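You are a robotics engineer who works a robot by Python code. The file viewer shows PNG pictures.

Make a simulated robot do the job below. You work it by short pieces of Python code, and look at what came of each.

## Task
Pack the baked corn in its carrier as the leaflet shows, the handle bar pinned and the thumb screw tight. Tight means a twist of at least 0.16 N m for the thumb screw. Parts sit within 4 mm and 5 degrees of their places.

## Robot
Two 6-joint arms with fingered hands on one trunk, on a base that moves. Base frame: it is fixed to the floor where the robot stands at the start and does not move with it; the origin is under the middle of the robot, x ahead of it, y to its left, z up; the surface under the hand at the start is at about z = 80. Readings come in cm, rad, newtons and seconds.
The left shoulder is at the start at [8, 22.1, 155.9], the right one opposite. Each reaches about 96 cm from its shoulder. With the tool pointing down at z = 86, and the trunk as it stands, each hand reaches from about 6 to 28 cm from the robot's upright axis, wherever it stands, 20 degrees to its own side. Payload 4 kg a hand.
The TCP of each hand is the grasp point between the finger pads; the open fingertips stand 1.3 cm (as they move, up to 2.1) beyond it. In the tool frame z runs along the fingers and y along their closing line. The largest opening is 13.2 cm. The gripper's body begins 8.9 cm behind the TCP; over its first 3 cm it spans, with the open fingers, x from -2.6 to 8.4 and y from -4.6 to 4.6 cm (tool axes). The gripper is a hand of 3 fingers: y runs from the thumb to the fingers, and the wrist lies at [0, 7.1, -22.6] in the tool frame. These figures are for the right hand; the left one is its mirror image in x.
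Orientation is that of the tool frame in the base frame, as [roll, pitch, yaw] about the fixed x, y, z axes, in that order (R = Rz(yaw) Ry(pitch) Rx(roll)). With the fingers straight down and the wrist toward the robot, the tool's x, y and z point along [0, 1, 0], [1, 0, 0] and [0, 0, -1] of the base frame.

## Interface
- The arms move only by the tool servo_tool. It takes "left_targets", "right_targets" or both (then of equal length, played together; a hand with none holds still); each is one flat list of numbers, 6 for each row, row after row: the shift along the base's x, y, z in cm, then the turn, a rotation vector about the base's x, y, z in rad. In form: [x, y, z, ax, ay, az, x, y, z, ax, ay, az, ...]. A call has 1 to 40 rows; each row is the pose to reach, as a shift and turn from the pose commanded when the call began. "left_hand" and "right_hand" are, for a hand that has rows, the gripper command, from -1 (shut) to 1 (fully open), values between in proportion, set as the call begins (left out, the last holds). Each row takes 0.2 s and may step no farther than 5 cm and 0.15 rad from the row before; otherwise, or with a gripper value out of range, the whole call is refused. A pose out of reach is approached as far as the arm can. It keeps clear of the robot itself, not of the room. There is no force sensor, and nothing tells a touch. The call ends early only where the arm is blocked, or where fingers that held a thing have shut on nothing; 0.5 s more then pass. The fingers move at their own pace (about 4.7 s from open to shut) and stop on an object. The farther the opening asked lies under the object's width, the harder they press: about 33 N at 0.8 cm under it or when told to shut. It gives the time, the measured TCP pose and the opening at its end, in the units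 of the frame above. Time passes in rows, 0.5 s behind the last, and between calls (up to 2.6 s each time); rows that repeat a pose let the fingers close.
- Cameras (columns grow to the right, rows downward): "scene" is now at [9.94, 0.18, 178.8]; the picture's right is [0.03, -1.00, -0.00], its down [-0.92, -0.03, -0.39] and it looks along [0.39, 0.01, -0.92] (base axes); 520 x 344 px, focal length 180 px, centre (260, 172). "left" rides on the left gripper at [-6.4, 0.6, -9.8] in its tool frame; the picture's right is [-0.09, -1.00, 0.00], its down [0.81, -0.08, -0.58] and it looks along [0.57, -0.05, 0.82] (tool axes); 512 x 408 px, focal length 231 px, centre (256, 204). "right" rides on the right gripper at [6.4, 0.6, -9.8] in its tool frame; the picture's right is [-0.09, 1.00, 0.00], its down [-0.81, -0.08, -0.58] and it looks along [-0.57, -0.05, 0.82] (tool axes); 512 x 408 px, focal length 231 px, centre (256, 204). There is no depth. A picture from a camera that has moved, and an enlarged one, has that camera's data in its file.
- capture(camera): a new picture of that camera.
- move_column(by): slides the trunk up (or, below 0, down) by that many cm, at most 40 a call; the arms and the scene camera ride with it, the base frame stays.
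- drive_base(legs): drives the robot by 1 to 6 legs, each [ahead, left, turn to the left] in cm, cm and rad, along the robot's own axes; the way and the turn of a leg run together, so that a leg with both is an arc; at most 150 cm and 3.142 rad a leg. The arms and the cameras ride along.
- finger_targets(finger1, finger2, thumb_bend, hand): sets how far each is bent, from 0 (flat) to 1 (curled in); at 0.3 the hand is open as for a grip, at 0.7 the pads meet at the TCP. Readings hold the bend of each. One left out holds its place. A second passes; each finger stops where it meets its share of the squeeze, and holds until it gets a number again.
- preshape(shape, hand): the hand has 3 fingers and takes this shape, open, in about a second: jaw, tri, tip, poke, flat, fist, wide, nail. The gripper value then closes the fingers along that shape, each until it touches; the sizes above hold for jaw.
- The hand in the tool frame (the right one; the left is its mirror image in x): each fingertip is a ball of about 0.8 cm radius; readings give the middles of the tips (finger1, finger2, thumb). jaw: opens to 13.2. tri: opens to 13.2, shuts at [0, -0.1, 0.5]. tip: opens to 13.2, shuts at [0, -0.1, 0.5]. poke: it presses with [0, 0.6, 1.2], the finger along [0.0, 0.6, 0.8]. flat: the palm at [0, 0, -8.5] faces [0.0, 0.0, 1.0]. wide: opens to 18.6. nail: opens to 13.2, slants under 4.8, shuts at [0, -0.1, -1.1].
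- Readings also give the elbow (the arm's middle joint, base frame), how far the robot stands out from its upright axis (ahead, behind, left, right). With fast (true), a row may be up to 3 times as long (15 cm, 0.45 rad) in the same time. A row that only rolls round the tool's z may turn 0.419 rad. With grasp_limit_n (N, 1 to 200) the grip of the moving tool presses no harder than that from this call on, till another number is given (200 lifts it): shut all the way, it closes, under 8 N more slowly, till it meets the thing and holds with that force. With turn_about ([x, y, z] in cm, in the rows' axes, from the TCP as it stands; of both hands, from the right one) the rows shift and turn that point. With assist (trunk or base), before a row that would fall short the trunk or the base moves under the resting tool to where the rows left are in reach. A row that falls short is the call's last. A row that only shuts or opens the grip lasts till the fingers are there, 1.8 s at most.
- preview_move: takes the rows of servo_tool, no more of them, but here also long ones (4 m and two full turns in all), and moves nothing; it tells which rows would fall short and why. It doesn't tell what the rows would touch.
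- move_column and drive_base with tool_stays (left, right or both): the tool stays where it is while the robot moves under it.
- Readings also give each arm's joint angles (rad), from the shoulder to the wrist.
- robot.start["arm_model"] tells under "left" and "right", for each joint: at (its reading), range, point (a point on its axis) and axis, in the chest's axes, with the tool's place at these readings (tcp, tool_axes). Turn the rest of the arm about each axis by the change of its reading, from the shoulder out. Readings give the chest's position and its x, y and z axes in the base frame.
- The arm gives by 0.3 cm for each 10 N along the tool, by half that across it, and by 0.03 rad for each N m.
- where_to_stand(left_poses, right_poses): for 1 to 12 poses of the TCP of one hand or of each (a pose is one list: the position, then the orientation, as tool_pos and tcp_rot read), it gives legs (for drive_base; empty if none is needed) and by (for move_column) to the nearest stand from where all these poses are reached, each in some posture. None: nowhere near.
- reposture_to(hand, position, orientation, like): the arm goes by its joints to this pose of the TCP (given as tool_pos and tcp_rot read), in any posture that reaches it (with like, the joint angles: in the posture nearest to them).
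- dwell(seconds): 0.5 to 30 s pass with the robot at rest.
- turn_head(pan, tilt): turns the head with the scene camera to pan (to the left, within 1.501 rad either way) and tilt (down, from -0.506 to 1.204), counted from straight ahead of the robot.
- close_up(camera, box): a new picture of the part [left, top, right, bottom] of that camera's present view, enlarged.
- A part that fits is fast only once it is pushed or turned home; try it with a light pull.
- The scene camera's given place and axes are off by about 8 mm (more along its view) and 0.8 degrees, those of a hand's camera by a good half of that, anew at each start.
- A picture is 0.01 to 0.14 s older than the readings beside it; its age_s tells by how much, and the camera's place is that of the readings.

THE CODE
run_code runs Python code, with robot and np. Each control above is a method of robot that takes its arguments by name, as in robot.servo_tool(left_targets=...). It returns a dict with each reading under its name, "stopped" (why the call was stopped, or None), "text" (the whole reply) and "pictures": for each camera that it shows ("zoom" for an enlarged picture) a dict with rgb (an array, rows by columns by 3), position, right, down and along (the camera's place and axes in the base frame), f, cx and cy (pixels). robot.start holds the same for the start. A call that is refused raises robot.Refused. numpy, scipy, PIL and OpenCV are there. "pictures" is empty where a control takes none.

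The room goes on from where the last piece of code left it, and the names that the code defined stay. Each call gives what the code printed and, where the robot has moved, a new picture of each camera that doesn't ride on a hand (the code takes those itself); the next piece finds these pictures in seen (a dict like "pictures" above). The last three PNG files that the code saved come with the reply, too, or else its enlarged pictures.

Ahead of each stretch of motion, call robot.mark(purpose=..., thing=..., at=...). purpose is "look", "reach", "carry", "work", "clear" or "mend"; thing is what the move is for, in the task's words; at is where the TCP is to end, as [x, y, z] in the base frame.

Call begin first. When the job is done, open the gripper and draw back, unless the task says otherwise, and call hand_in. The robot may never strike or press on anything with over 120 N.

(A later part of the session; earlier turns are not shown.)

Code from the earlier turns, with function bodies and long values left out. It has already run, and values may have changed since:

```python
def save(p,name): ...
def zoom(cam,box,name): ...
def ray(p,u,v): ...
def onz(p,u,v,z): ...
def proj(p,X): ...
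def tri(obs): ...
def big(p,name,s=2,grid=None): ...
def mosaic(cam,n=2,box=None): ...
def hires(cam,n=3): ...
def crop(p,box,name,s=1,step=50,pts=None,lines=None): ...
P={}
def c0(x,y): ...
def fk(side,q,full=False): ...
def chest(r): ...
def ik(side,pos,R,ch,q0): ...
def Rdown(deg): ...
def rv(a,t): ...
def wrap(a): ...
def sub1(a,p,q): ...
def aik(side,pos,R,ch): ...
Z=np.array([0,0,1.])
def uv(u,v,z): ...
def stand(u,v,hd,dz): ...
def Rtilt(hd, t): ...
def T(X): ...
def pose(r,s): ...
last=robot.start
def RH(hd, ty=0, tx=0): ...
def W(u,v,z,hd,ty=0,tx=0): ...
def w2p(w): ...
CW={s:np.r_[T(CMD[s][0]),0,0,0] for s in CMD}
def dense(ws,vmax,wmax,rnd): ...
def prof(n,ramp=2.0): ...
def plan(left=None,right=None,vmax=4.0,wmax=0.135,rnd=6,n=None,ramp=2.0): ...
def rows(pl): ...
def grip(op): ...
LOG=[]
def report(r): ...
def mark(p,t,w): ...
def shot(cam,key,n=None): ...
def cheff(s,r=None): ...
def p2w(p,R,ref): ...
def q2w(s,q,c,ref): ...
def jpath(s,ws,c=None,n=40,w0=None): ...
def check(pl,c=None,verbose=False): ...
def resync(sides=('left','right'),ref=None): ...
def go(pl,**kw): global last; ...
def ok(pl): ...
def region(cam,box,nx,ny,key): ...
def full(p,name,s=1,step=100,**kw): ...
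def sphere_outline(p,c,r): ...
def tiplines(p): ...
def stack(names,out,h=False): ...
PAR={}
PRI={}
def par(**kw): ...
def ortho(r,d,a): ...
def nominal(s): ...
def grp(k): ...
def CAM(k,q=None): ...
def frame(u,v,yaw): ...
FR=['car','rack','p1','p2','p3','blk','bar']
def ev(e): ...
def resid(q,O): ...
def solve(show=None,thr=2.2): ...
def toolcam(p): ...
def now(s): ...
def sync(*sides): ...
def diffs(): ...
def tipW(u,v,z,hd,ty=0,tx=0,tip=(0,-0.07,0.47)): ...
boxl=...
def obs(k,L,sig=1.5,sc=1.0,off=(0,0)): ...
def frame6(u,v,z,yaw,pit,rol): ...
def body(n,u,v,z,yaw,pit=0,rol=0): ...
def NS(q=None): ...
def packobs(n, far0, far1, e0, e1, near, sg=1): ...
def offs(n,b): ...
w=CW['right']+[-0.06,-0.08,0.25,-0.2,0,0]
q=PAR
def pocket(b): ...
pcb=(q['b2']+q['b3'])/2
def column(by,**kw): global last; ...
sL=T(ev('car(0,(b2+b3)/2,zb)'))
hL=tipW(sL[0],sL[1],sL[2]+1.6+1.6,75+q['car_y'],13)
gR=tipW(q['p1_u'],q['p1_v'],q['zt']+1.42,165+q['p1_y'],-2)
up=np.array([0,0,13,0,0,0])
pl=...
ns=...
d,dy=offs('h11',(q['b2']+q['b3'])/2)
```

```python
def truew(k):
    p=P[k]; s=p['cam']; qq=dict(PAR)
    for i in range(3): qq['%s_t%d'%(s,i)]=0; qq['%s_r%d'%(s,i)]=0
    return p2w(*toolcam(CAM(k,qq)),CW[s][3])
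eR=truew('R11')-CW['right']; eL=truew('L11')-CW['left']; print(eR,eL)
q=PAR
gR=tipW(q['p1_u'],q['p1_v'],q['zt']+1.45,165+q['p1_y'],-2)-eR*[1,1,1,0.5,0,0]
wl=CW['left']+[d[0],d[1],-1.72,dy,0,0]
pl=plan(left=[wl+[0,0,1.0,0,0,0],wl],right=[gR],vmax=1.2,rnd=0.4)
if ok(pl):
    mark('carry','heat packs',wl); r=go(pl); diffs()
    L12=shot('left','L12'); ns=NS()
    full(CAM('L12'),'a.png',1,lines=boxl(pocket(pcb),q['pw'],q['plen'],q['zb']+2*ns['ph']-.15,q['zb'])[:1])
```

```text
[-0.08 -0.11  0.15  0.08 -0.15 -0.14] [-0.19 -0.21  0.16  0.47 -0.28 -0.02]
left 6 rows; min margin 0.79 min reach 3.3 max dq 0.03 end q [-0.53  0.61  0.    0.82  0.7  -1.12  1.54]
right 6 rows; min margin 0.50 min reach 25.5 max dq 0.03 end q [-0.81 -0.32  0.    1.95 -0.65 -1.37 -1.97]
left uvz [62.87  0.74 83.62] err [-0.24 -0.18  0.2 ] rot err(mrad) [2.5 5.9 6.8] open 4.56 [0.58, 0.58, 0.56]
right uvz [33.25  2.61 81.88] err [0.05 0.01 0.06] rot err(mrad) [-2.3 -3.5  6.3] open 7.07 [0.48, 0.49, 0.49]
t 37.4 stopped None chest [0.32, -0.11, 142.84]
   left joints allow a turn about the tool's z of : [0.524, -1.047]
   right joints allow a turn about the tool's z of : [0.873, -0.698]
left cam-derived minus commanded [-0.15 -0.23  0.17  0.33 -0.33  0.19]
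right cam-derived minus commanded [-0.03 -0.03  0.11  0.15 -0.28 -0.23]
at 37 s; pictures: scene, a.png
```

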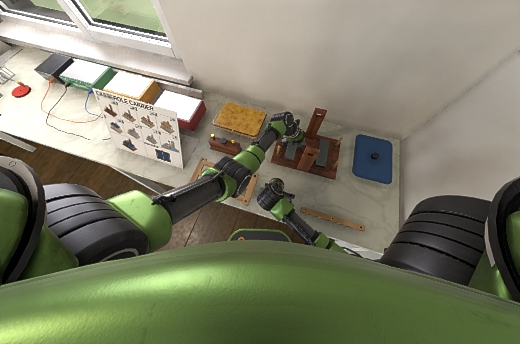

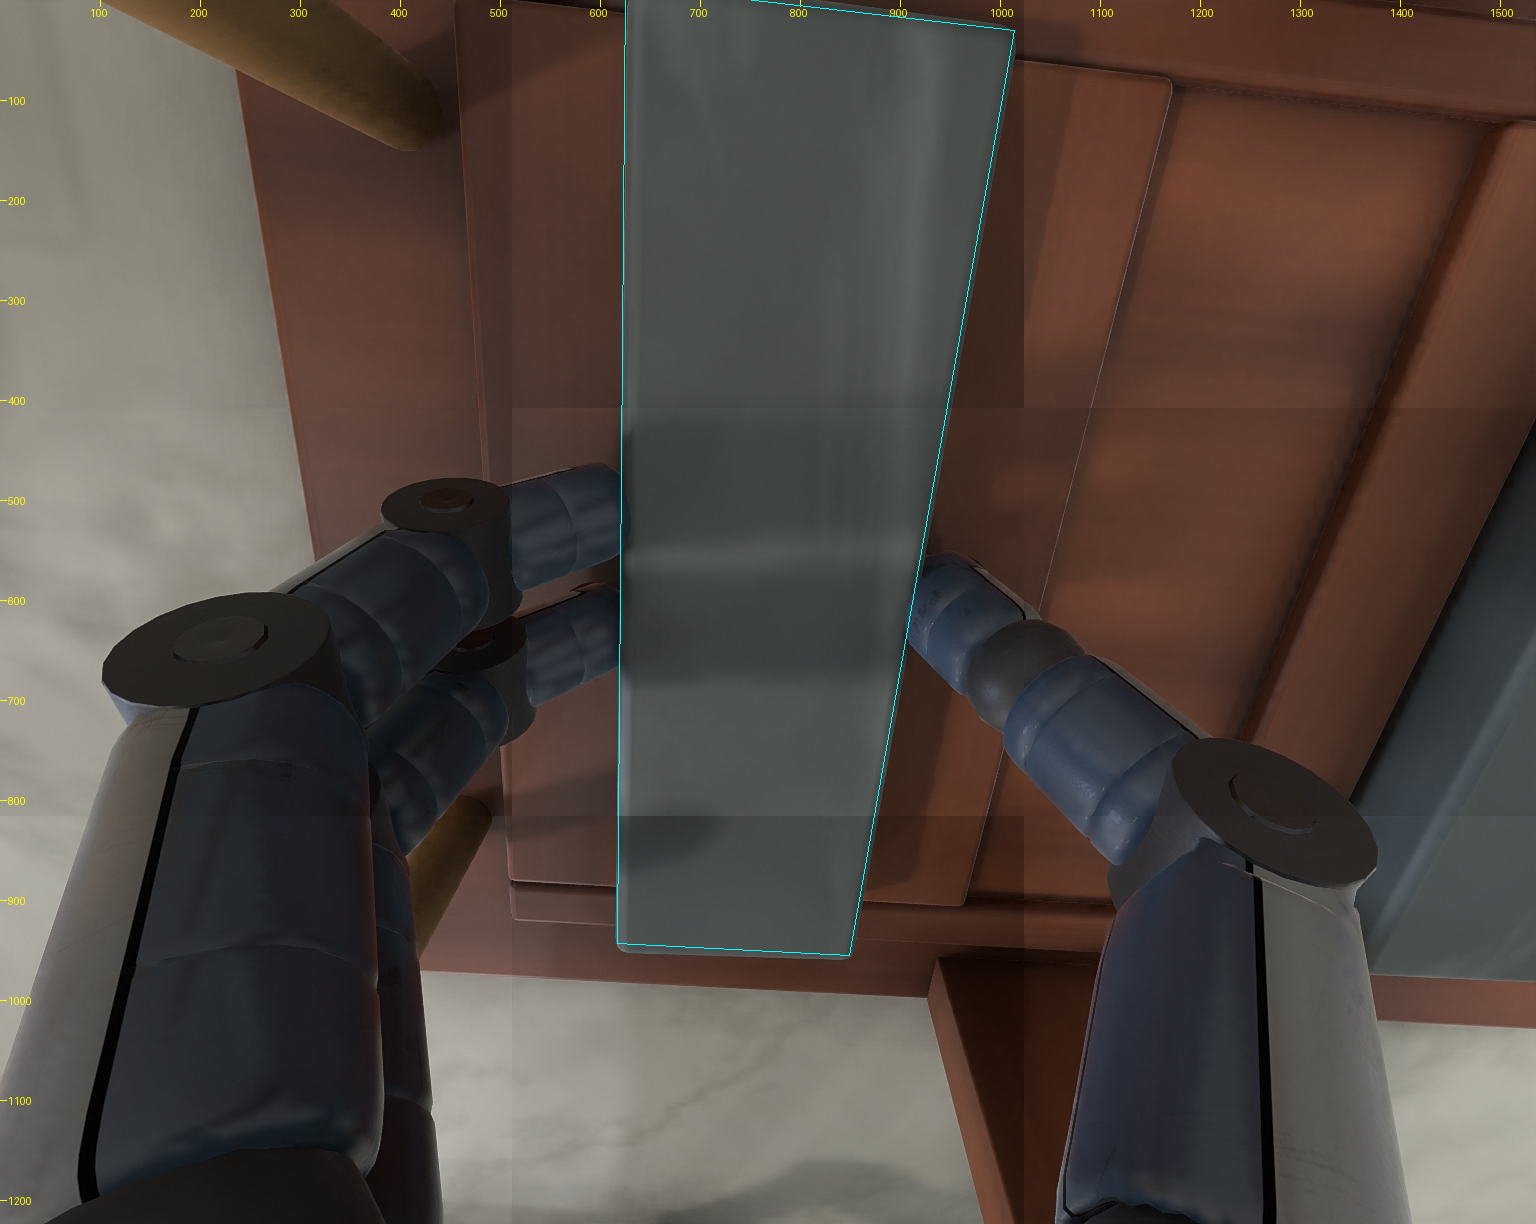

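```python
mark('reach','heat pack',CW['right'])
r=go({'left':[CW['left']],'right':[CW['right']]},left_hand=grip(6.6),right_hand=-1); diffs()
R13=shot('right','R13'); full(R13,'a.png',0.6)
S13=region('scene',[185,88,34],3,4,'S13parts'); full(S13,'b.png',1)
crop(P['L0'],[0,250,620,520],'/tmp/t0.bmp',2.4,50); crop(P['L1'],[0,100,620,460],'/tmp/t1.bmp',2.4,50); stack(['/tmp/t0.bmp','/tmp/t1.bmp'],'c.png')
q=PAR
c=CAM('L5'); print('hole',np.linalg.norm(onz(c,524,87.5,q['zr'])-onz(c,573,87.5,q['zr'])),np.linalg.norm(onz(c,548.5,57,q['zr'])-onz(c,548.5,118,q['zr'])))
c=CAM('R11'); print('hole',np.linalg.norm(onz(c,563,856.5,q['zr'])-onz(c,605,856.5,q['zr'])))
c=CAM('R5'); X=ev('car(da,-db,88)'); print('dowel',(761-722.5)/693*((X-c['position'])@c['along']))
```

```text
left uvz [63.01  0.81 83.82] err [-0.1 -0.1  0.4] rot err(mrad) [4.5 6.9 7.3] open 6.77 [0.5, 0.48, 0.5]
right uvz [33.22  2.63 81.85] err [0.03 0.03 0.03] rot err(mrad) [-2.2 -1.5  6.2] open 4.51 [0.57, 0.57, 0.56]
t 39.5 stopped None chest [0.28, -0.14, 142.82]
   left joints allow a turn about the tool's z of : [0.524, -1.047]
   right joints allow a turn about the tool's z of : [0.873, -0.698]
left cam-derived minus commanded [-0.07 -0.01  0.32  0.3  -0.29  0.33]
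right cam-derived minus commanded [-0.05 -0.02  0.08  0.17 -0.28 -0.14]
hole 1.4622750091782495 1.52824230797532
hole 1.4391546405734834
dowel 1.2146110834224202
at 39 s; pictures: scene, a.png, b.png, c.png
```

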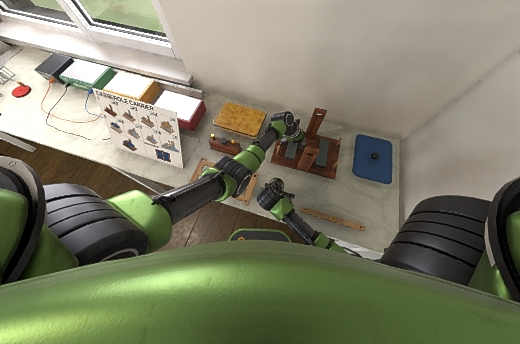

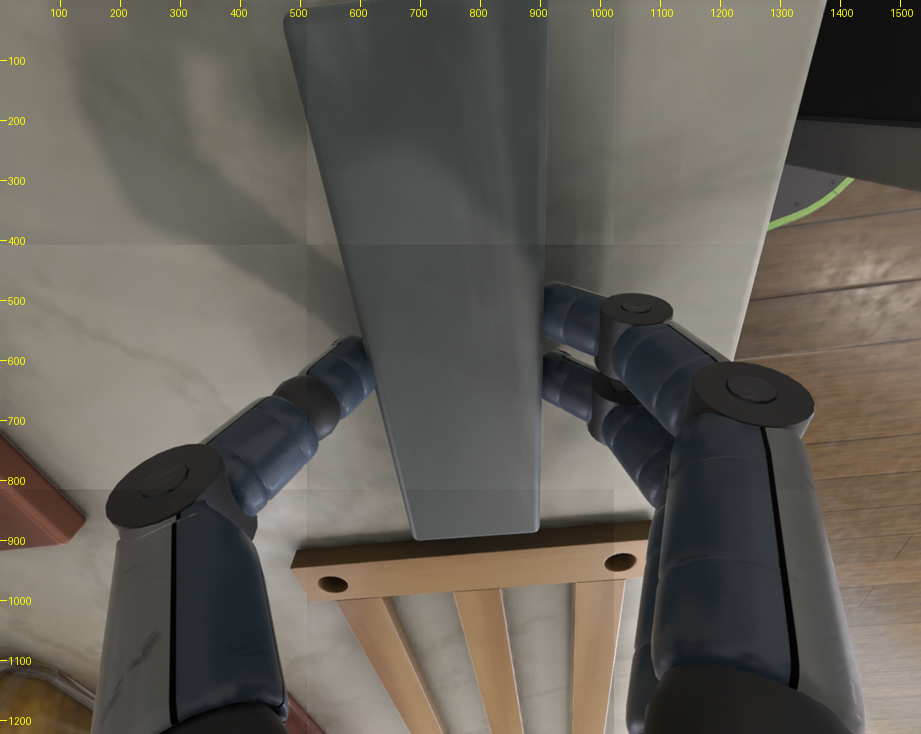

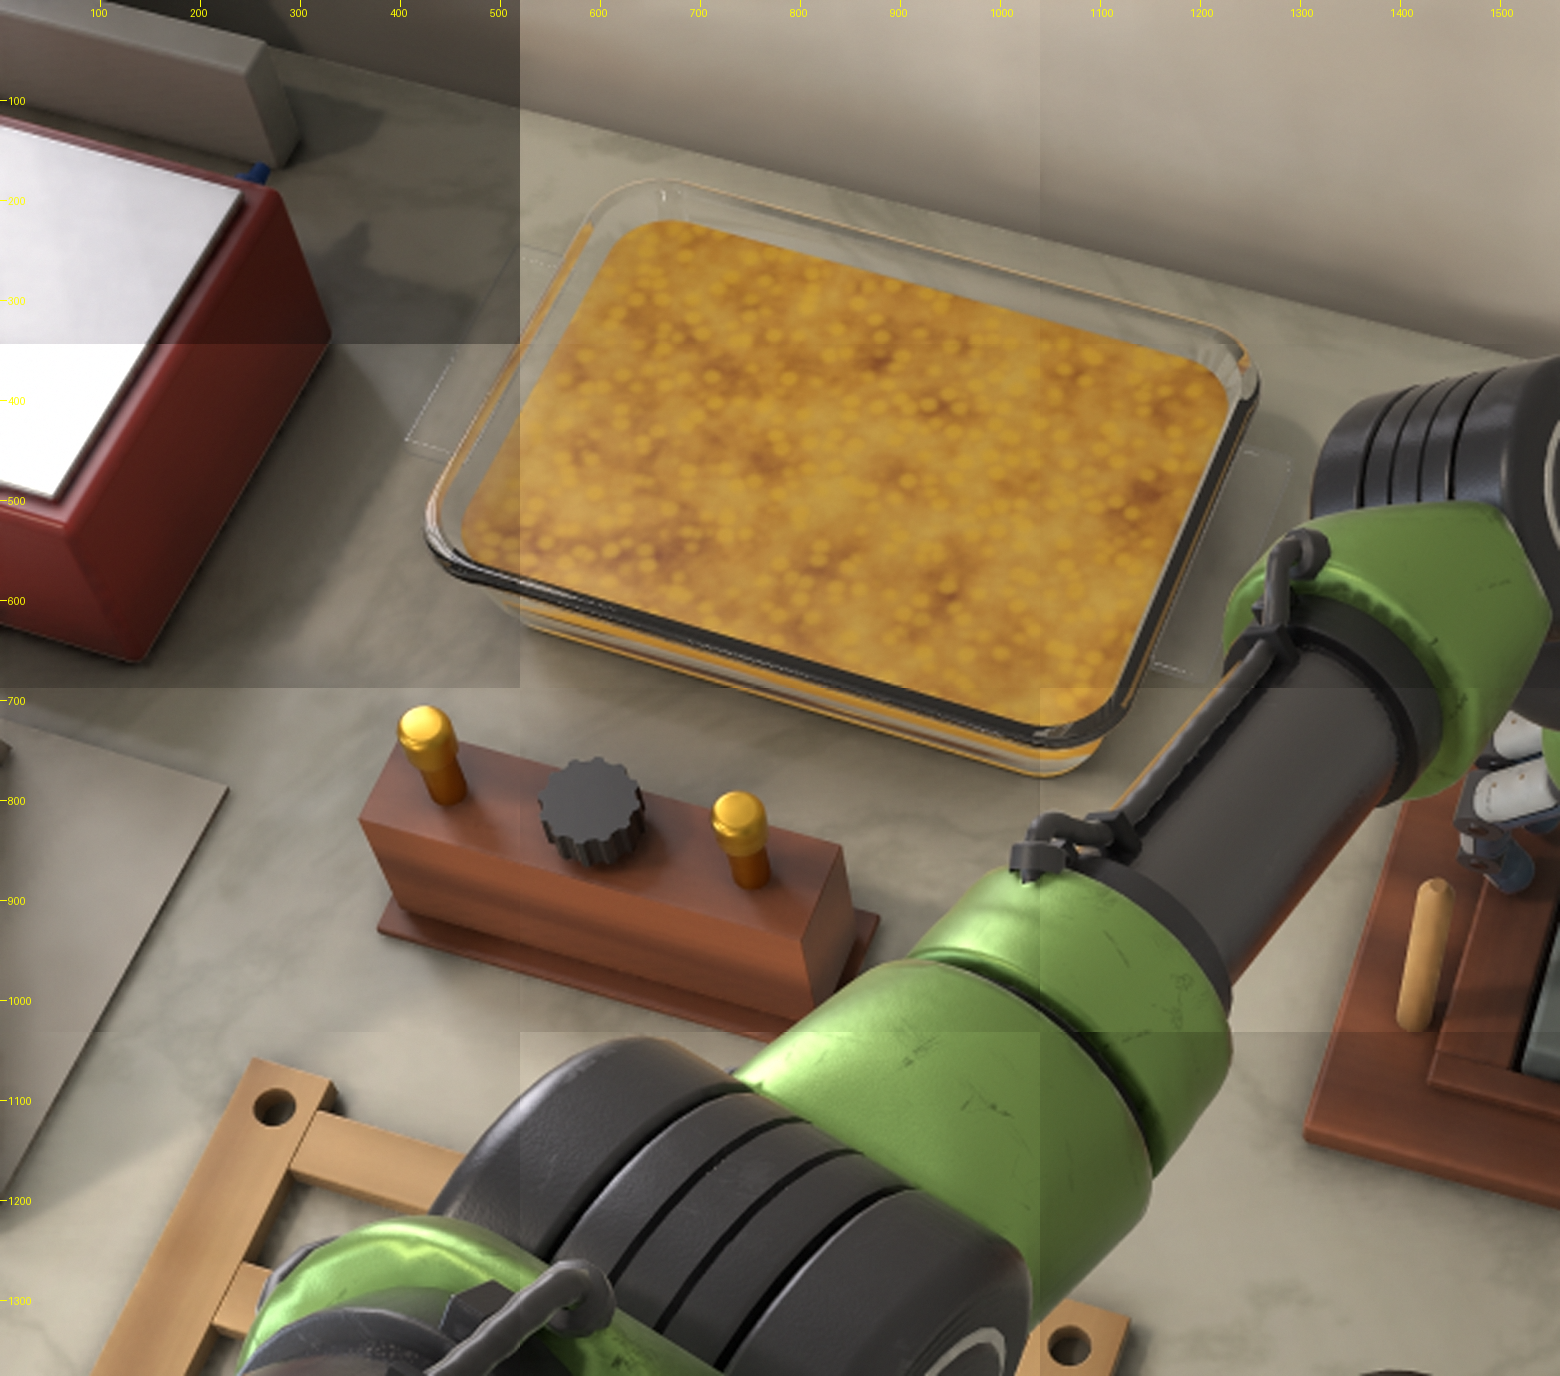

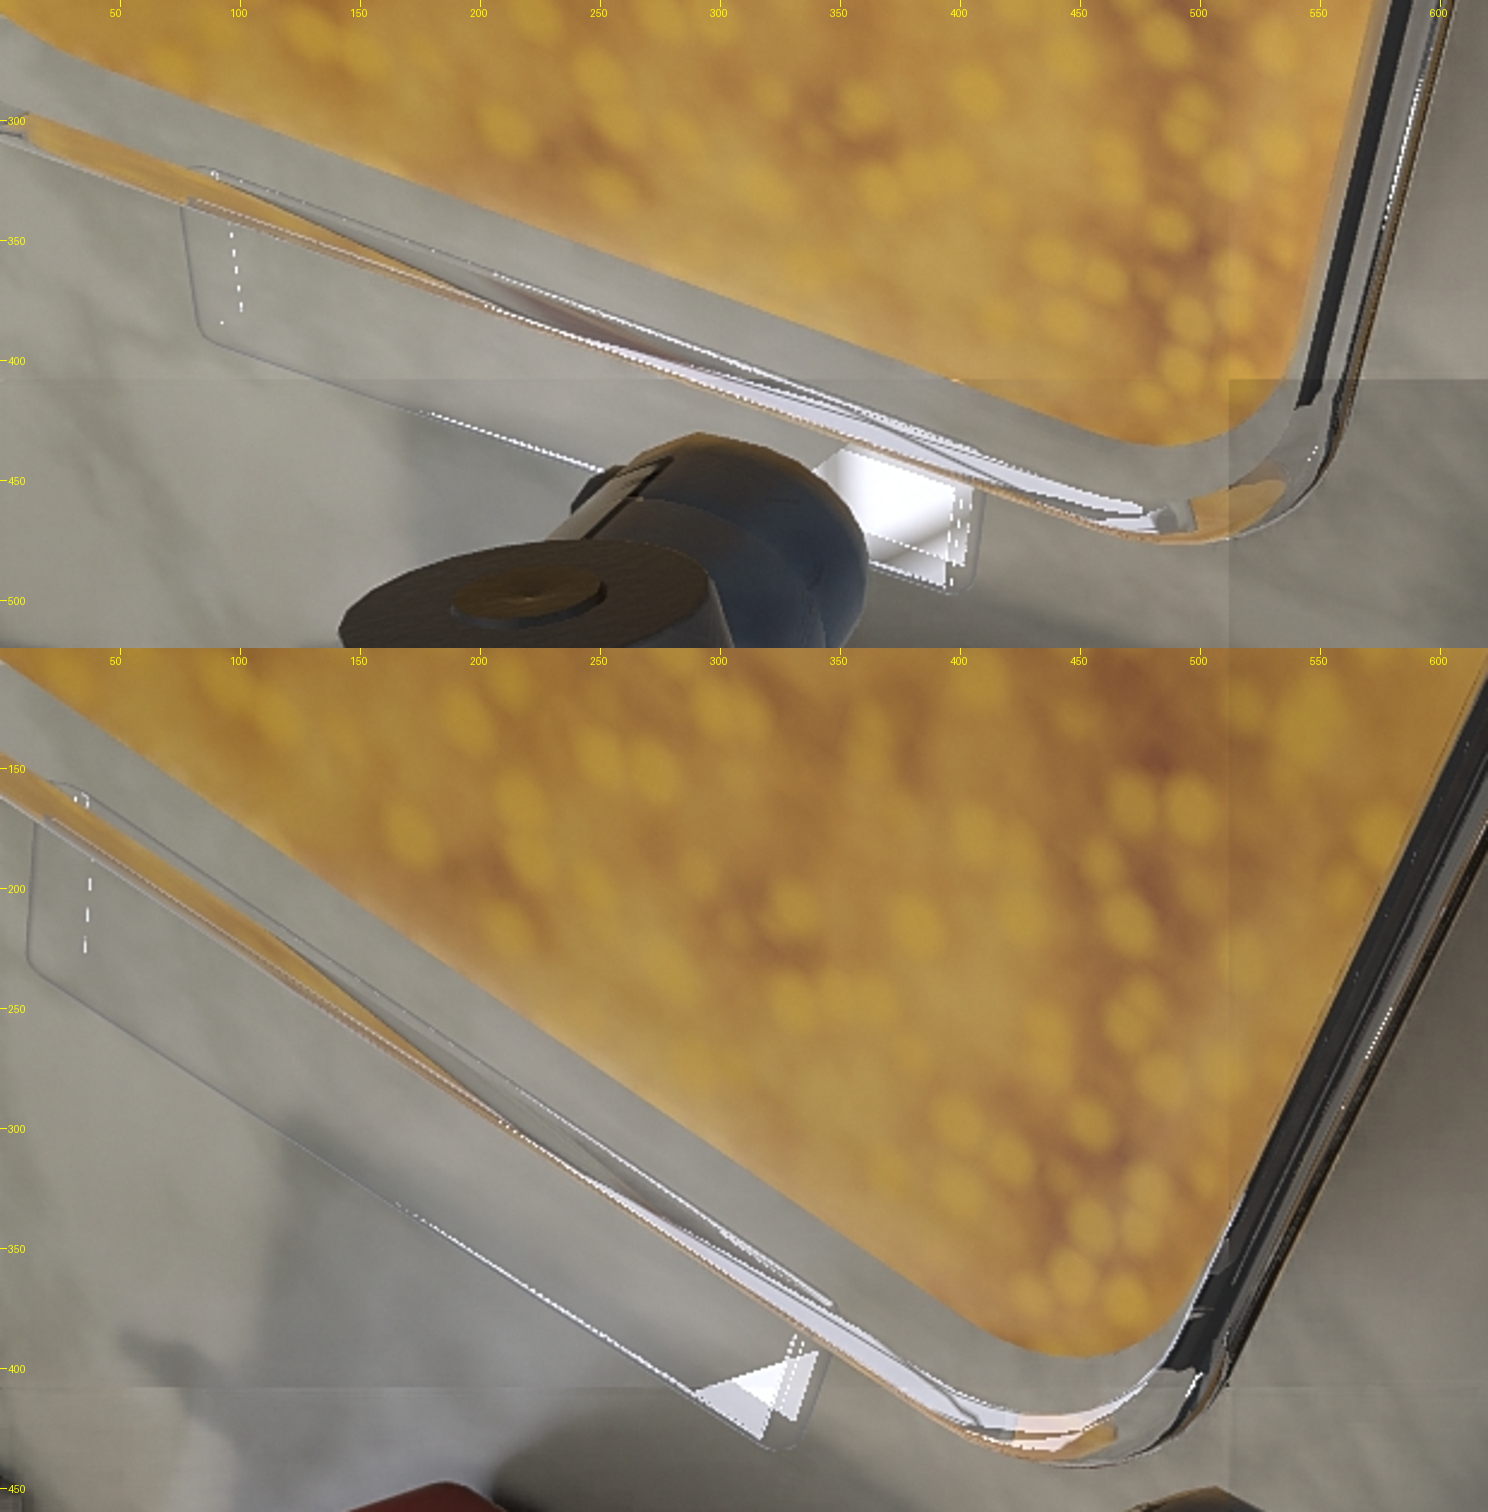

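```python
FR.append('dish'); par(dish_u=71,dish_v=33,dish_y=-1,Da=9.4,Db=12.5,zrim=85.5,Ta=5,Tb=14.5,ztab=85.3,Fa=8.5,Fb=11.7,zfood=84,red_v=57,red_u0=57,red_u1=76,zred=88)
def ln(f,a,b,z,kind):
    return {'L':'(%s(%s,%s,%s),%s(-%s,%s,%s))'%(f,a,b,z,f,a,b,z),'R':'(%s(%s,-%s,%s),%s(-%s,-%s,%s))'%(f,a,b,z,f,a,b,z),'F':'(%s(%s,%s,%s),%s(%s,-%s,%s))'%(f,a,b,z,f,a,b,z),'N':'(%s(-%s,%s,%s),%s(-%s,-%s,%s))'%(f,a,b,z,f,a,b,z)}[kind]
rim=lambda k:ln('dish','Da','Db','zrim-.15',k); food=lambda k:ln('dish','Fa','Fb','zfood',k)
obs('L0',[('dish(Ta,Tb,ztab-.1)',200,341),('dish(-Ta,Tb,ztab-.1)',970,601),(rim('L'),0,137),(rim('L'),1100,530),(rim('N'),1457,0),(rim('N'),1350,400),(food('L'),100,75),(food('L'),1090,428),(food('N'),1372,0),(food('N'),1292,350)],2,2.4,(0,250))
obs('L1',[('dish(Ta,Tb,ztab-.1)',26,323),('dish(-Ta,Tb,ztab-.1)',790,814),(rim('L'),0,147),(rim('L'),960,784),(rim('N'),1235,722),(food('L'),20,14),(food('L'),985,677)],2,2.4,(0,100))
obs('S13parts',[('dish(-Ta,Tb,ztab-.1)',404,441),('dish(Ta,Tb,ztab-.1)',517,243),('dish(Ta,-Tb,ztab-.1)',1293,458),(rim('F'),700,183),(rim('F'),1200,321),(rim('L'),580,225),(rim('L'),432,495),(rim('R'),1256,405),(rim('R'),1130,712),(rim('N'),480,584,4),(rim('N'),1030,745,4),(food('F'),700,225),(food('F'),1180,358),(food('L'),605,258),(food('L'),467,510),(food('R'),1226,425),
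  ('blk(-ka,kb,zk)',359,819),('blk(-ka,-kb,zk)',801,938),('blk(ka,-kb,zk)',842,845),('blk(0,0,zs)',591,799),('blk(0,pb,zpin)',425,725),('blk(0,-pb,zpin)',738,811),('rack(da,db,zr)',274.5,1107),('rack(da,-db,zr)',1069.5,1345),('uv(st_u,st_v,zt+.3)',229,787),('car(-da,db,zd)',1437,886),('car(-ao,bo,zf)',1428,1082),
  ('uv(red_u0,red_v,zred)',66,525,5),('uv(red_u1,red_v,zred)',278,190,5),('uv(red_u0,red_v,zt)',142,663,5),('uv(red_u1,red_v,zt)',333,335,5)],2)
obs('S2parts',[('dish(-Ta,Tb,ztab-.1)',365,289),('dish(Ta,-Tb,ztab-.1)',1082,305),('dish(-Ta,-Tb,ztab-.1)',1007,485,4),(rim('F'),600,72),(rim('F'),1010,187),(rim('L'),510,105),(rim('L'),388,330),(rim('R'),1050,260),(rim('R'),943,518),(food('F'),600,103),(food('F'),990,215),(food('L'),527,130),(food('L'),416,340)],2.5,0.9)
solve(show=r'^(dish|D|T|F|z|red|blk|scene)')
c=CAM('S2')
for z in (104,106,108): print(T(onz(c,400+458/1.3,380+186/1.3,z)))
print(T(onz(c,400+478/1.3,380+431/1.3,80.3)))
c=CAM('S13parts'); print('table back',T(onz(c,520,110,80.05)),T(onz(c,1530,360,80.05)))
full(CAM('R13'),'a.png',1)
```

```text
rms 0.594452434118476
  big S2car car(-A,B,zb) [ 2.07 -4.8 ]
  big S2parts p1(-pw,-plen,zp) [ 2.92 -7.17]
  big S2parts car(-A,B,zb) [ 2.54 -5.79]
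  big R5 (pd(-pw,plen,-ph+.15),pd(-pw,-plen,-ph+.15)) [8.97 0.  ]
  big R6 car(-da,-db,zb) [-13.93  -2.67]
scene_t0=-0.17(0.12); scene_r0=0.0081(0.0014); scene_t1=0.85(0.15); scene_r1=0.0016(0.0012); scene_t2=-0.05(0.22); scene_r2=-0.0094(0.0010); scene_f=0.0010(0.0019); zt=80.04(0.12); zb=81.47(0.11); zf=81.97(0.11); zu=100.50(0.12); zd=90.00(0.11); zr=80.96(0.12); zp=82.32(0.12); blk_u=52.27(0.04); blk_v=34.88(0.04); blk_y=-0.37(0.13); zk=86.21(0.12); zs=88.00(0.14); zpin=89.96(0.12); zknob=83.38(0.16); zbar=81.80(0.13); dish_u=70.95(0.12); dish_v=32.77(0.09); dish_y=-2.09(0.11); Da=9.99(0.07); Db=13.49(0.05); zrim=85.30(0.23); Ta=5.14(0.04); Tb=15.56(0.05); ztab=85.08(0.20); Fa=8.86(0.08); Fb=12.48(0.05); zfood=84.23(0.24); red_v=56.34(0.17); red_u0=57.49(0.19); red_u1=74.15(0.22); zred=87.78(0.29)
[ 50.62  52.76 104.  ]
[ 49.48  51.41 106.  ]
[ 48.35  50.07 108.  ]
[34.34 51.67 80.3 ]
table back [87.52 53.58 80.05] [87.09 10.33 80.05]
at 39 s; pictures: a.png
```

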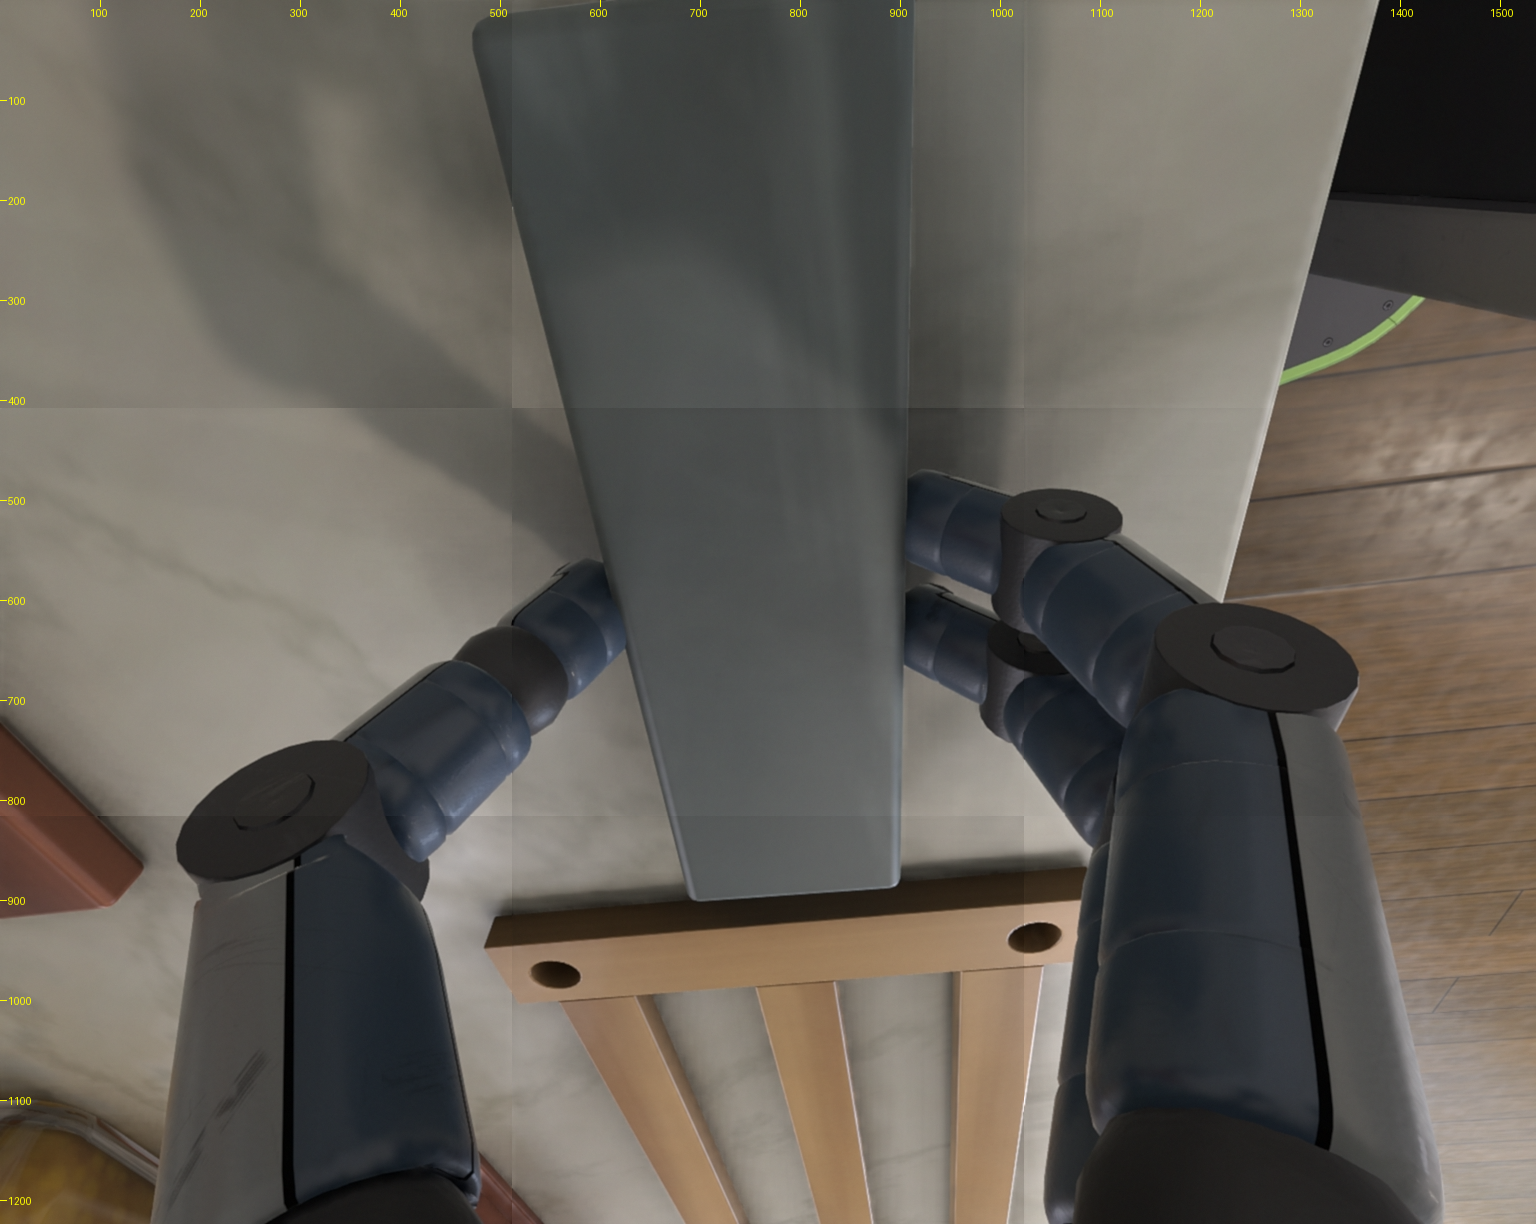

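```python
q=PAR
sM=T(ev('car(0,0,zb)'))
hR=tipW(sM[0],sM[1],sM[2]+1.45+1.5,75+q['car_y'],-2)
parkL=W(28,59,92,0,0,35)
wL=[CW['left']+[0,0.5,10.5,0,0,0],W(50,24,95.5,60,10,12),W(33,42,94,30,5,25),parkL]
wR=[CW['right']+[0,-0.5,4,0,0,0],W(39,-1,92,140,-2),W(46,-5,103.7,110,-2),np.r_[hR[:2],103.7,hR[3:]],hR]
pl=plan(left=wL,right=wR,vmax=2.6,wmax=0.1,rnd={'left':[4,8,8],'right':[2,4,3,3]})
print(ok(pl)); check(pl,verbose=True)
def armpts(s,w,c=None):
    c=c or cheff(s); qq=aik(s,*w2p(w),c)[0][0]; p,R,pts=fk(s,qq,True)
    S,E,Wr=[c[0]+c[1]@pts[i] for i in (1,3,5)]; p,R=w2p(w); N=p+R@[0,0,-14]
    seg=lambda a,b,r0,r1:[np.r_[a+(b-a)*t,r0+(r1-r0)*t] for t in np.linspace(0,1,10)]
    return np.array(seg(S,E,7,7.5)+seg(E,Wr,7.5,5.5)+seg(Wr,N,5.5,4)+seg(N,p+R@[0,0,-3],4.5,5)+[np.r_[p+R@(nominal(s)[0]+[0,0,-1]),2.5]])
def armgap(pl):
    n=len(list(pl.values())[0]); out=[]
    for i in range(n):
        a,b=[armpts(s,pl[s][i] if s in pl else CW[s]) for s in ('left','right')]
        out.append((np.linalg.norm(a[:,None,:3]-b[None,:,:3],axis=2)-a[:,None,3]-b[None,:,3]).min())
    return np.round(out,1)
LEAF=np.array([uv(34.3+15.3*t,v,80.3+25.6*t) for t in np.linspace(0,1,20) for v in np.linspace(51.5,93.5,30)])
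def leafgap(ws,c=None):
    return np.round([(np.linalg.norm(a[:,None,:3]-LEAF[None],axis=2)-a[:,None,3]).min() for a in [armpts('left',w,c) for w in ws]],1)
print(armgap(pl)); print(leafgap(pl['left']))
print(tri([(CAM('L2'),402,855),(CAM('R11'),1228,278)]))
```

```text
left 32 rows; min margin -0.27 min reach 3.4 max dq 0.18 end q [ 0.8   0.05  0.    1.9  -0.07 -2.   -0.83]
right 32 rows; min margin -0.20 min reach 8.0 max dq 0.09 end q [-0.1   0.44  0.    1.16 -0.66 -1.84 -1.33]
left hand would fall short: row 16, 17, 18, 19, 20, 21, 22, 23, 24, 25, 26, 27, 28, 29, 30, 31, 32 (row 16: joint 5 at its end (1 is at the shoulder); short by 1.9 cm and 0.035 rad; another posture of the arm reaches the last pose; with assist the robot looks for a place from which the rows are in reach)
right hand would fall short: row 13, 14, 15, 16, 17, 18, 19, 20, 21, 22, 23, 24, 25, 26, 27 (row 13: joint 5 at its end (1 is at the shoulder); short by 1.9 cm and 0.07 rad; another posture of the arm reaches the last pose; with assist the robot looks for a place from which the rows are in reach)
left fingertips at the last pose, as now bent (base frame): [[45.8, 48.4, 94.0], [46.1, 50.8, 94.2], [39.0, 49.6, 89.4]]
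right fingertips at the last pose, as now bent (base frame): [[58.6, -20.3, 84.6], [60.9, -20.9, 84.5], [58.2, -26.4, 84.7]]
False
left 32 rows; min margin -0.27 min reach 3.4 max dq 0.18 end q [ 0.8   0.05  0.    1.9  -0.07 -2.   -0.83]
    [63.11  0.95 84.07 74.83 13.    0.  ] [-0.53  0.61  0.    0.83  0.69 -1.13  1.55] 3.4
    [63.11  1.04 86.   74.83 13.    0.  ] [-0.53  0.59  0.    0.92  0.67 -1.18  1.59] 4.5
    [63.11  1.16 88.59 74.83 13.    0.  ] [-0.53  0.58  0.    1.02  0.65 -1.25  1.65] 5.8
    [63.05  1.38 91.16 74.76 12.99  0.05] [-0.52  0.57  0.    1.11  0.64 -1.32  1.69] 7.1
    [62.43  2.56 93.31 74.05 12.84  0.63] [-0.51  0.55  0.    1.21  0.63 -1.4   1.72] 8.8
    [61.23  4.66 94.14 72.7  12.57  1.72] [-0.48  0.51  0.    1.3   0.62 -1.48  1.72] 10.4
    [59.93  6.89 94.3  71.23 12.27  2.91] [-0.45  0.47  0.    1.38  0.61 -1.55  1.7 ] 11.9
    [58.64  9.12 94.46 69.77 11.98  4.1 ] [-0.42  0.43  0.    1.44  0.61 -1.61  1.68] 13.2
    [57.34 11.36 94.62 68.3  11.68  5.28] [-0.39  0.4   0.    1.51  0.61 -1.67  1.65] 14.6
    [56.04 13.59 94.77 66.84 11.38  6.47] [-0.36  0.36  0.    1.57  0.6  -1.73  1.62] 15.9
    [54.75 15.82 94.93 65.37 11.09  7.65] [-0.32  0.33  0.    1.62  0.6  -1.78  1.58] 17.1
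    [53.44 18.05 95.08 63.87 10.79  8.84] [-0.29  0.3   0.    1.67  0.59 -1.84  1.54] 18.4
    [52.07 20.24 95.19 62.15 10.45 10.06] [-0.25  0.27  0.    1.72  0.58 -1.89  1.5 ] 19.6
    [50.61 22.37 95.25 60.15 10.08 11.31] [-0.21  0.24  0.    1.77  0.57 -1.95  1.44] 20.7
    [49.08 24.45 95.25 57.88  9.68 12.59] [-0.17  0.21  0.    1.81  0.56 -2.    1.38] 21.9
    [47.46 26.48 95.21 55.33  9.23 13.89] [-0.13  0.18  0.    1.86  0.54 -2.05  1.3 ] 23.0
    [45.78 28.43 95.12 52.51  8.75 15.22] [-0.09  0.14  0.    1.9   0.52 -2.1   1.22] 24.2
    [44.02 30.33 94.97 49.45  8.24 16.57] [-0.04  0.11  0.    1.94  0.49 -2.15  1.12] 25.3
    [42.25 32.2  94.82 46.33  7.72 17.93] [ 0.    0.07  0.    1.98  0.45 -2.19  1.01] 26.4
    [40.48 34.08 94.66 43.2   7.2  19.28] [ 0.05  0.04  0.    2.02  0.41 -2.22  0.9 ] 27.4
    [38.71 35.96 94.5  40.07  6.68 20.64] [ 0.11  0.    0.    2.05  0.36 -2.25  0.77] 28.3
    [36.99 37.88 94.34 36.84  6.14 22.01] [ 0.17 -0.03  0.    2.08  0.3  -2.26  0.63] 29.1
    [35.42 39.93 94.15 33.37  5.56 23.41] [ 0.23 -0.05  0.    2.1   0.24 -2.27  0.47] 29.7
    [34.02 42.1  93.93 29.67  4.95 24.84] [ 0.3  -0.07  0.    2.11  0.18 -2.27  0.3 ] 29.9
    [32.8  44.36 93.7  25.76  4.29 26.29] [ 0.38 -0.07  0.    2.1   0.12 -2.26  0.12] 29.9
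    [31.76 46.71 93.44 21.66  3.61 27.74] [ 0.45 -0.07  0.    2.09  0.06 -2.24 -0.05] 29.5
    [30.91 49.14 93.16 17.4   2.9  29.2 ] [ 0.52 -0.06  0.    2.07  0.01 -2.2  -0.22] 28.8
    [30.18 51.6  92.87 13.05  2.18 30.65] [ 0.59 -0.04  0.    2.04 -0.03 -2.16 -0.39] 27.9
    [29.45 54.07 92.58  8.7   1.45 32.1 ] [ 0.66 -0.02  0.    2.   -0.05 -2.11 -0.54] 26.8
    [28.73 56.53 92.29  4.35  0.73 33.55] [ 0.73  0.01  0.    1.95 -0.07 -2.06 -0.69] 25.6
    [28.18 58.38 92.07  1.09  0.18 34.64] [ 0.78  0.04  0.    1.91 -0.07 -2.02 -0.79] 24.5
    [28. 59. 92.  0.  0. 35.] [ 0.8   0.05  0.    1.9  -0.07 -2.   -0.83] 24.1
right 32 rows; min margin -0.20 min reach 8.0 max dq 0.09 end q [-0.1   0.44  0.    1.16 -0.66 -1.84 -1.33]
    [ 33.2    2.54  82.34 161.7   -2.     0.  ] [-0.81 -0.32  0.    1.97 -0.65 -1.38 -1.99] 26.1
    [ 33.2    2.34  83.88 161.7   -2.     0.  ] [-0.81 -0.33  0.    2.02 -0.65 -1.41 -2.01] 27.5
    [ 33.59   1.94  85.86 160.21  -2.     0.  ] [-0.79 -0.32  0.    2.08 -0.64 -1.46 -2.04] 29.0
    [ 34.69   1.3   87.42 156.1   -2.     0.  ] [-0.75 -0.31  0.    2.11 -0.65 -1.52 -2.05] 30.0
    [ 35.91   0.65  88.72 151.54  -2.     0.  ] [-0.7  -0.28  0.    2.13 -0.66 -1.58 -2.05] 30.5
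    [ 37.13  -0.    90.03 146.97  -2.     0.  ] [-0.66 -0.25  0.    2.14 -0.67 -1.63 -2.05] 31.0
    [ 38.32  -0.65  91.45 142.4   -2.     0.  ] [-0.61 -0.22  0.    2.16 -0.68 -1.69 -2.05] 31.5
    [ 39.46  -1.28  92.98 137.83  -2.     0.  ] [-0.57 -0.19  0.    2.18 -0.69 -1.75 -2.06] 32.0
    [ 40.56  -1.89  94.62 133.3   -2.     0.  ] [-0.53 -0.15  0.    2.19 -0.71 -1.82 -2.06] 32.4
    [ 41.59  -2.48  96.32 128.91  -2.     0.  ] [-0.5  -0.11  0.    2.2  -0.74 -1.88 -2.07] 32.8
    [ 42.61  -3.06  98.03 124.54  -2.     0.  ] [-0.46 -0.06  0.    2.21 -0.76 -1.95 -2.08] 33.1
    [ 43.63  -3.65  99.74 120.16  -2.     0.  ] [-0.43 -0.01  0.    2.22 -0.79 -2.01 -2.1 ] 33.2
    [ 44.66  -4.23 101.44 115.78  -2.     0.  ] [-0.4   0.04  0.    2.22 -0.82 -2.07 -2.11] 33.3
    [ 45.98  -4.77 102.83 111.22  -2.     0.  ] [-0.36  0.09  0.    2.2  -0.85 -2.12 -2.12] 32.8
    [ 47.74  -5.21 103.58 106.65  -2.     0.  ] [-0.32  0.14  0.    2.16 -0.87 -2.15 -2.1 ] 31.5
    [ 49.78  -5.52 103.7  102.37  -2.     0.  ] [-0.28  0.19  0.    2.1  -0.88 -2.16 -2.07] 29.6
    [ 51.84  -5.8  103.7   98.23  -2.     0.  ] [-0.25  0.24  0.    2.03 -0.88 -2.17 -2.03] 27.6
    [ 53.89  -6.08 103.7   94.09  -2.     0.  ] [-0.22  0.29  0.    1.95 -0.88 -2.18 -1.98] 25.6
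    [ 55.94  -6.36 103.7   89.95  -2.     0.  ] [-0.19  0.34  0.    1.88 -0.88 -2.19 -1.93] 23.6
    [ 58.    -6.64 103.7   85.81  -2.     0.  ] [-0.16  0.39  0.    1.8  -0.87 -2.2  -1.88] 21.5
    [ 60.05  -6.92 103.7   81.66  -2.     0.  ] [-0.13  0.45  0.    1.71 -0.86 -2.21 -1.82] 19.3
    [ 62.02  -7.18 103.21  77.7   -2.     0.  ] [-0.11  0.49  0.    1.62 -0.84 -2.2  -1.74] 17.1
    [ 63.02  -7.32 101.47  75.68  -2.     0.  ] [-0.1   0.5   0.    1.55 -0.81 -2.18 -1.67] 15.5
    [63.08 -7.33 99.4  75.56 -2.    0.  ] [-0.1   0.49  0.    1.51 -0.78 -2.14 -1.62] 14.7
    [63.08 -7.33 97.33 75.56 -2.    0.  ] [-0.1   0.47  0.    1.48 -0.76 -2.1  -1.58] 13.9
    [63.08 -7.33 95.26 75.56 -2.    0.  ] [-0.1   0.46  0.    1.44 -0.74 -2.07 -1.54] 13.1
    [63.08 -7.33 93.19 75.56 -2.    0.  ] [-0.1   0.45  0.    1.39 -0.72 -2.02 -1.49] 12.2
    [63.08 -7.33 91.11 75.56 -2.    0.  ] [-0.1   0.44  0.    1.34 -0.71 -1.98 -1.45] 11.2
    [63.08 -7.33 89.04 75.56 -2.    0.  ] [-0.1   0.43  0.    1.29 -0.69 -1.94 -1.41] 10.2
    [63.08 -7.33 86.97 75.56 -2.    0.  ] [-0.1   0.43  0.    1.23 -0.68 -1.89 -1.37] 9.1
    [63.08 -7.33 85.41 75.56 -2.    0.  ] [-0.1   0.44  0.    1.18 -0.67 -1.85 -1.34] 8.3
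    [63.08 -7.33 84.89 75.56 -2.    0.  ] [-0.1   0.44  0.    1.16 -0.66 -1.84 -1.33] 8.0
[ 2.4  1.7  1.1  0.8  0.7  1.4  2.3  3.5  5.   6.6  8.3 10.3 12.3 14.4 16.3 18.1 20.4 22.8 25.3 27.5 29.  29.7 29.8 29.8 29.8 29.8 29.9 30.  30.1
 30.1 30.1 30.1]
[33.3 33.3 33.4 33.5 33.1 32.2 31.2 30.1 29.  27.9 26.7 25.5 24.3 23.1 21.8 20.6 18.6 16.8 15.1 13.6 12.2 11.   9.9  8.9  8.1  7.6  7.4  7.5  8.1
  8.6  9.   9.1]
(array([-5.49, 13.07, 25.83]), [array([-1.5,  0.4]), array([-2.1,  0.3])])
at 39 s; pictures: scene
```

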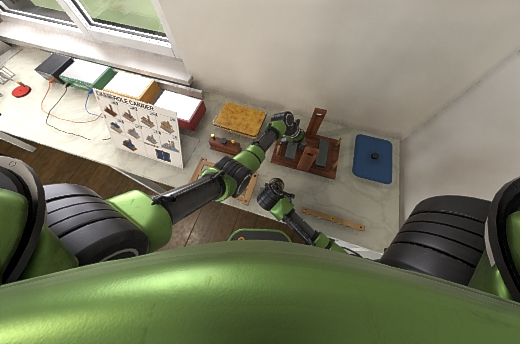

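```python
def onx(k,u,v,x):
    o,d=ray(CAM(k),u,v); return o+d*(x-o[0])/d[0]
for n,(u,v,x) in dict(p45=(1252,648,2.27),d45=(1062,510,2.13),t45=(277,798,1.14),td45=(515,680,0),p38=(1228,645,2.27),d38=(1035,511,2.13),t38=(293,792,1.14),td38=(525,677,0),td72=(440,688,0),td132=(335,695,0)).items(): print(n,onx('TR',u,v,x))
def handpts(s,op):
    m=1 if s=='right' else -1; L=[]
    yd=np.interp(op,[0,4.5,7.2,13.2,18.6],[2.2,4.3,5.37,6.85,8.5]); yp=np.interp(op,[0,4.5,7.2,13.2,18.6],[3.5,4.9,5.5,5.65,6.5])
    for x,sg in ((1.2,1),(-1.2,1),(0,-1)):
        e=0.2 if sg<0 else 0
        K=np.array([[x,sg*(op/2+.78),0.5,0.88],[x,sg*(yd+e),-1.6,1.05],[x,sg*(yp+e),-5,1.35],[x,sg*3.3,-9.5,1.45]])
        for a,b in zip(K[:-1],K[1:]): L+=[a+(b-a)*t for t in (0,1/3,2/3)]
    L+=[[0,1.8,-11,2.9],[0,-1.8,-11,2.9],[7*m,.6,-10.7,1.8],[4.5*m,.6,-11.5,1.5]]
    L+=[np.array([0,0,-13.5,3.6])*(1-t)+t*np.array([0,7.1,-22.6,5.2]) for t in np.linspace(0,1,6)]
    return np.array(L,float)
def obst():
    q=PAR; O={}
    c=(q['car_u'],q['car_v'],q['car_y'])
    for a,n in ((1,'far'),(-1,'near')):
        O['up_'+n]=(c,sorted([a*q['Ai'],a*q['A']]),[-q['wb'],q['wb']],[80,q['zu']])
        for b,n2 in ((1,'L'),(-1,'R')): O['dow_'+n+n2]=(c,[a*6.8-.55,a*6.8+.55],[b*14.4-.55,b*14.4+.55],[80,90])
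    O['base']=(c,[-11.85,11.85],[-16.9,16.9],[80,81.5])
    b=(q['blk_u'],q['blk_v'],q['blk_y']); O['blk']=(b,[-2,2],[-8,8],[80,86.3]); O['pinL']=(b,[-.8,.8],[4.7,6.4],[80,90]); O['pinR']=(b,[-.8,.8],[-6.4,-4.7],[80,90]); O['screw']=(b,[-1.7,1.7],[-1.7,1.7],[80,88])
    O['red']=((0,0,0),[57.3,74.3],[56.2,80],[80,88.1]); O['wall']=((0,0,0),[87,100],[-80,100],[0,200]); O['wallR']=((0,0,0),[0,100],[-80,-57],[0,200])
    O['dish']=((q['dish_u'],q['dish_v'],q['dish_y']),[-10,10],[-13.5,13.5],[80,85.4]); O['table']=((0,0,0),[23,87],[-56,100],[76,80.04])
    return O
def gaps(s,ws,op,extra=None,O=None,lim=3):
    O=O or obst(); H=handpts(s,op)
    if extra is not None: H=np.vstack([H,extra])
    ws=np.array([CW[s]]+list(ws)) if len(ws)>1 else np.array(list(ws)*2); res={}
    for i in range(len(ws)-1):
        for t in (1/3,2/3,1):
            p,R=w2p(ws[i]+(ws[i+1]-ws[i])*t); X=T(p+H[:,:3]@R.T)
            for n,(c,A_,B_,Z_) in O.items():
                Y=(X-[c[0],c[1],0])@rv(Z,np.radians(c[2])); lo=np.array([A_[0],B_[0],Z_[0]]); hi=np.array([A_[1],B_[1],Z_[1]])
                dd=np.maximum(lo-Y,Y-hi); g=np.linalg.norm(np.maximum(dd,0),axis=1)+np.minimum(dd.max(1),0)-H[:,3]; j=g.argmin()
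                if g[j]<res.get(n,(lim,))[0]: res[n]=(round(float(g[j]),2),i+1,[round(float(x),1) for x in H[j,:3]])
    print(s,'gaps',res); return res
def heldbox(w,f,a,b,z0,z1,n=7):
    p,R=w2p(w); return np.array([np.r_[R.T@(f(x,y,z)-p),0] for x in np.linspace(-a,a,n) for y in np.linspace(-b,b,2*n) for z in (z0,z1)])
ns=NS(); hb=heldbox(CW['right'],ns['p1'],2.5,7.95,80.04,82.35)
parkL=W(28,59,92,-20,0,42)
wL=[CW['left']+[0,0.5,10.5,0,0,0],W(49,22,95.5,58,14,30),W(33,42,94,20,5,50),parkL]
wR=[CW['right']+[0,-0.5,4,0,0,0],W(39,-16,89.5,108,2),W(48,-19.2,93,83,9),W(62.5,-19,93,77,5),np.r_[hR[0],-15,88.5,hR[3:]],np.r_[hR[:2],88.2,hR[3:]],hR]
pl=plan(left=wL,right=wR,vmax=2.6,wmax=0.11,rnd={'left':[4,8,8],'right':[2,5,4,3,3,2]})
print(ok(pl)); print(armgap(pl).min(),leafgap(pl['left']).min()); gaps('right',pl['right'],4.5,hb); gaps('left',pl['left'],6.7)
```

```text
p45 [ 2.27  4.97 -4.76]
d45 [ 2.13  4.34 -1.44]
t45 [ 1.14 -5.39 -4.75]
td45 [ 0.   -3.95 -1.57]
p38 [ 2.27  4.78 -4.69]
d38 [ 2.13  3.99 -1.4 ]
t38 [ 1.14 -5.25 -4.68]
td38 [ 0.   -3.8  -1.51]
td72 [ 0.   -5.15 -1.63]
td132 [ 0.  -6.9 -1.6]
left 32 rows; min margin 0.10 min reach 3.4 max dq 0.21 end q [ 0.89  0.07  0.    1.84  0.04 -1.9  -1.23]
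right 32 rows; min margin 0.10 min reach 8.0 max dq 0.11 end q [-0.1   0.44  0.    1.16 -0.66 -1.84 -1.33]
True
1.7 7.7
right gaps {'table': (0.18, 1, [8.0, 2.5, 2.1]), 'up_near': (1.88, 29, [7.0, 0.6, -10.7]), 'dow_nearR': (0.1, 24, [5.6, -2.5, 2.0]), 'dow_farR': (1.22, 25, [-6.6, -2.5, 1.6]), 'up_far': (2.49, 32, [-7.9, -2.5, 1.5]), 'base': (1.61, 32, [8.0, 2.5, 2.1])}
left gaps {'dow_nearL': (2.33, 10, [0.0, -4.1, 0.5]), 'base': (0.5, 1, [1.2, 4.1, 0.5]), 'table': (1.96, 1, [1.2, 4.1, 0.5])}
at 39 s; pictures: scene
```

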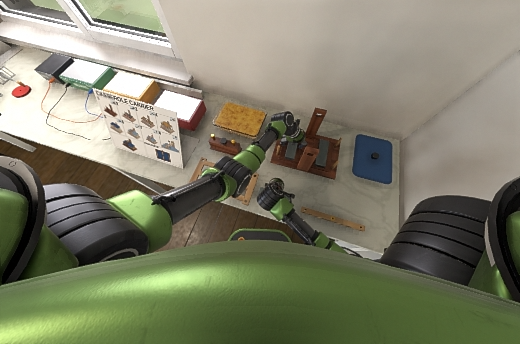

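```python
wR=[CW['right']+[0,-0.5,4,0,0,0],W(39,-16,90.5,108,3),W(48,-18.8,94.3,83,8),W(61.5,-18.2,94.2,77,5),np.r_[hR[0]+0.3,hR[1],91.3,hR[3:]],hR]
pl=plan(left=wL,right=wR,vmax=2.6,wmax=0.11,rnd={'left':[4,8,8],'right':[2,5,4,4,3]})
good=ok(pl); g=gaps('right',pl['right'],4.5,hb)
if good and min(v[0] for k,v in g.items() if k!='table')>0.9:
    mark('carry','heat pack',hR); r=go(pl); diffs()
    R14=shot('right','R14'); full(CAM('R14'),'a.png',1)
    S14=region('scene',[262,100,34],3,4,'S14car'); full(S14,'b.png',1)
```

```text
left 32 rows; min margin 0.10 min reach 3.4 max dq 0.21 end q [ 0.89  0.07  0.    1.84  0.04 -1.9  -1.23]
right 32 rows; min margin 0.04 min reach 8.0 max dq 0.09 end q [-0.1   0.44  0.    1.16 -0.66 -1.84 -1.33]
right gaps {'table': (0.18, 1, [8.0, 2.5, 2.1]), 'up_near': (1.53, 26, [8.1, 2.5, -0.2]), 'dow_nearR': (1.96, 23, [4.4, -2.5, 1.9]), 'up_far': (2.3, 29, [-7.9, -2.5, 1.5]), 'base': (1.61, 32, [8.0, 2.5, 2.1])}
left uvz [28.09 58.87 92.22] err [ 0.09 -0.13  0.22] rot err(mrad) [-0.6  4.5  2.3] open 6.56 [0.5, 0.5, 0.5]
right uvz [63.12 -7.23 85.02] err [0.04 0.1  0.13] rot err(mrad) [-1.6  4.1  1.5] open 4.51 [0.57, 0.57, 0.56]
t 47.2 stopped None chest [0.44, 0.1, 142.81]
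   left joints allow a turn about the tool's z of : [1.745, -0.175]
   right joints allow a turn about the tool's z of : [0.349, -1.571]
left cam-derived minus commanded [-0.04 -0.19  0.17  0.06  0.14 -0.2 ]
right cam-derived minus commanded [-0.01  0.15  0.05  0.16 -0.26 -0.07]
at 47 s; pictures: scene, a.png, b.png
```

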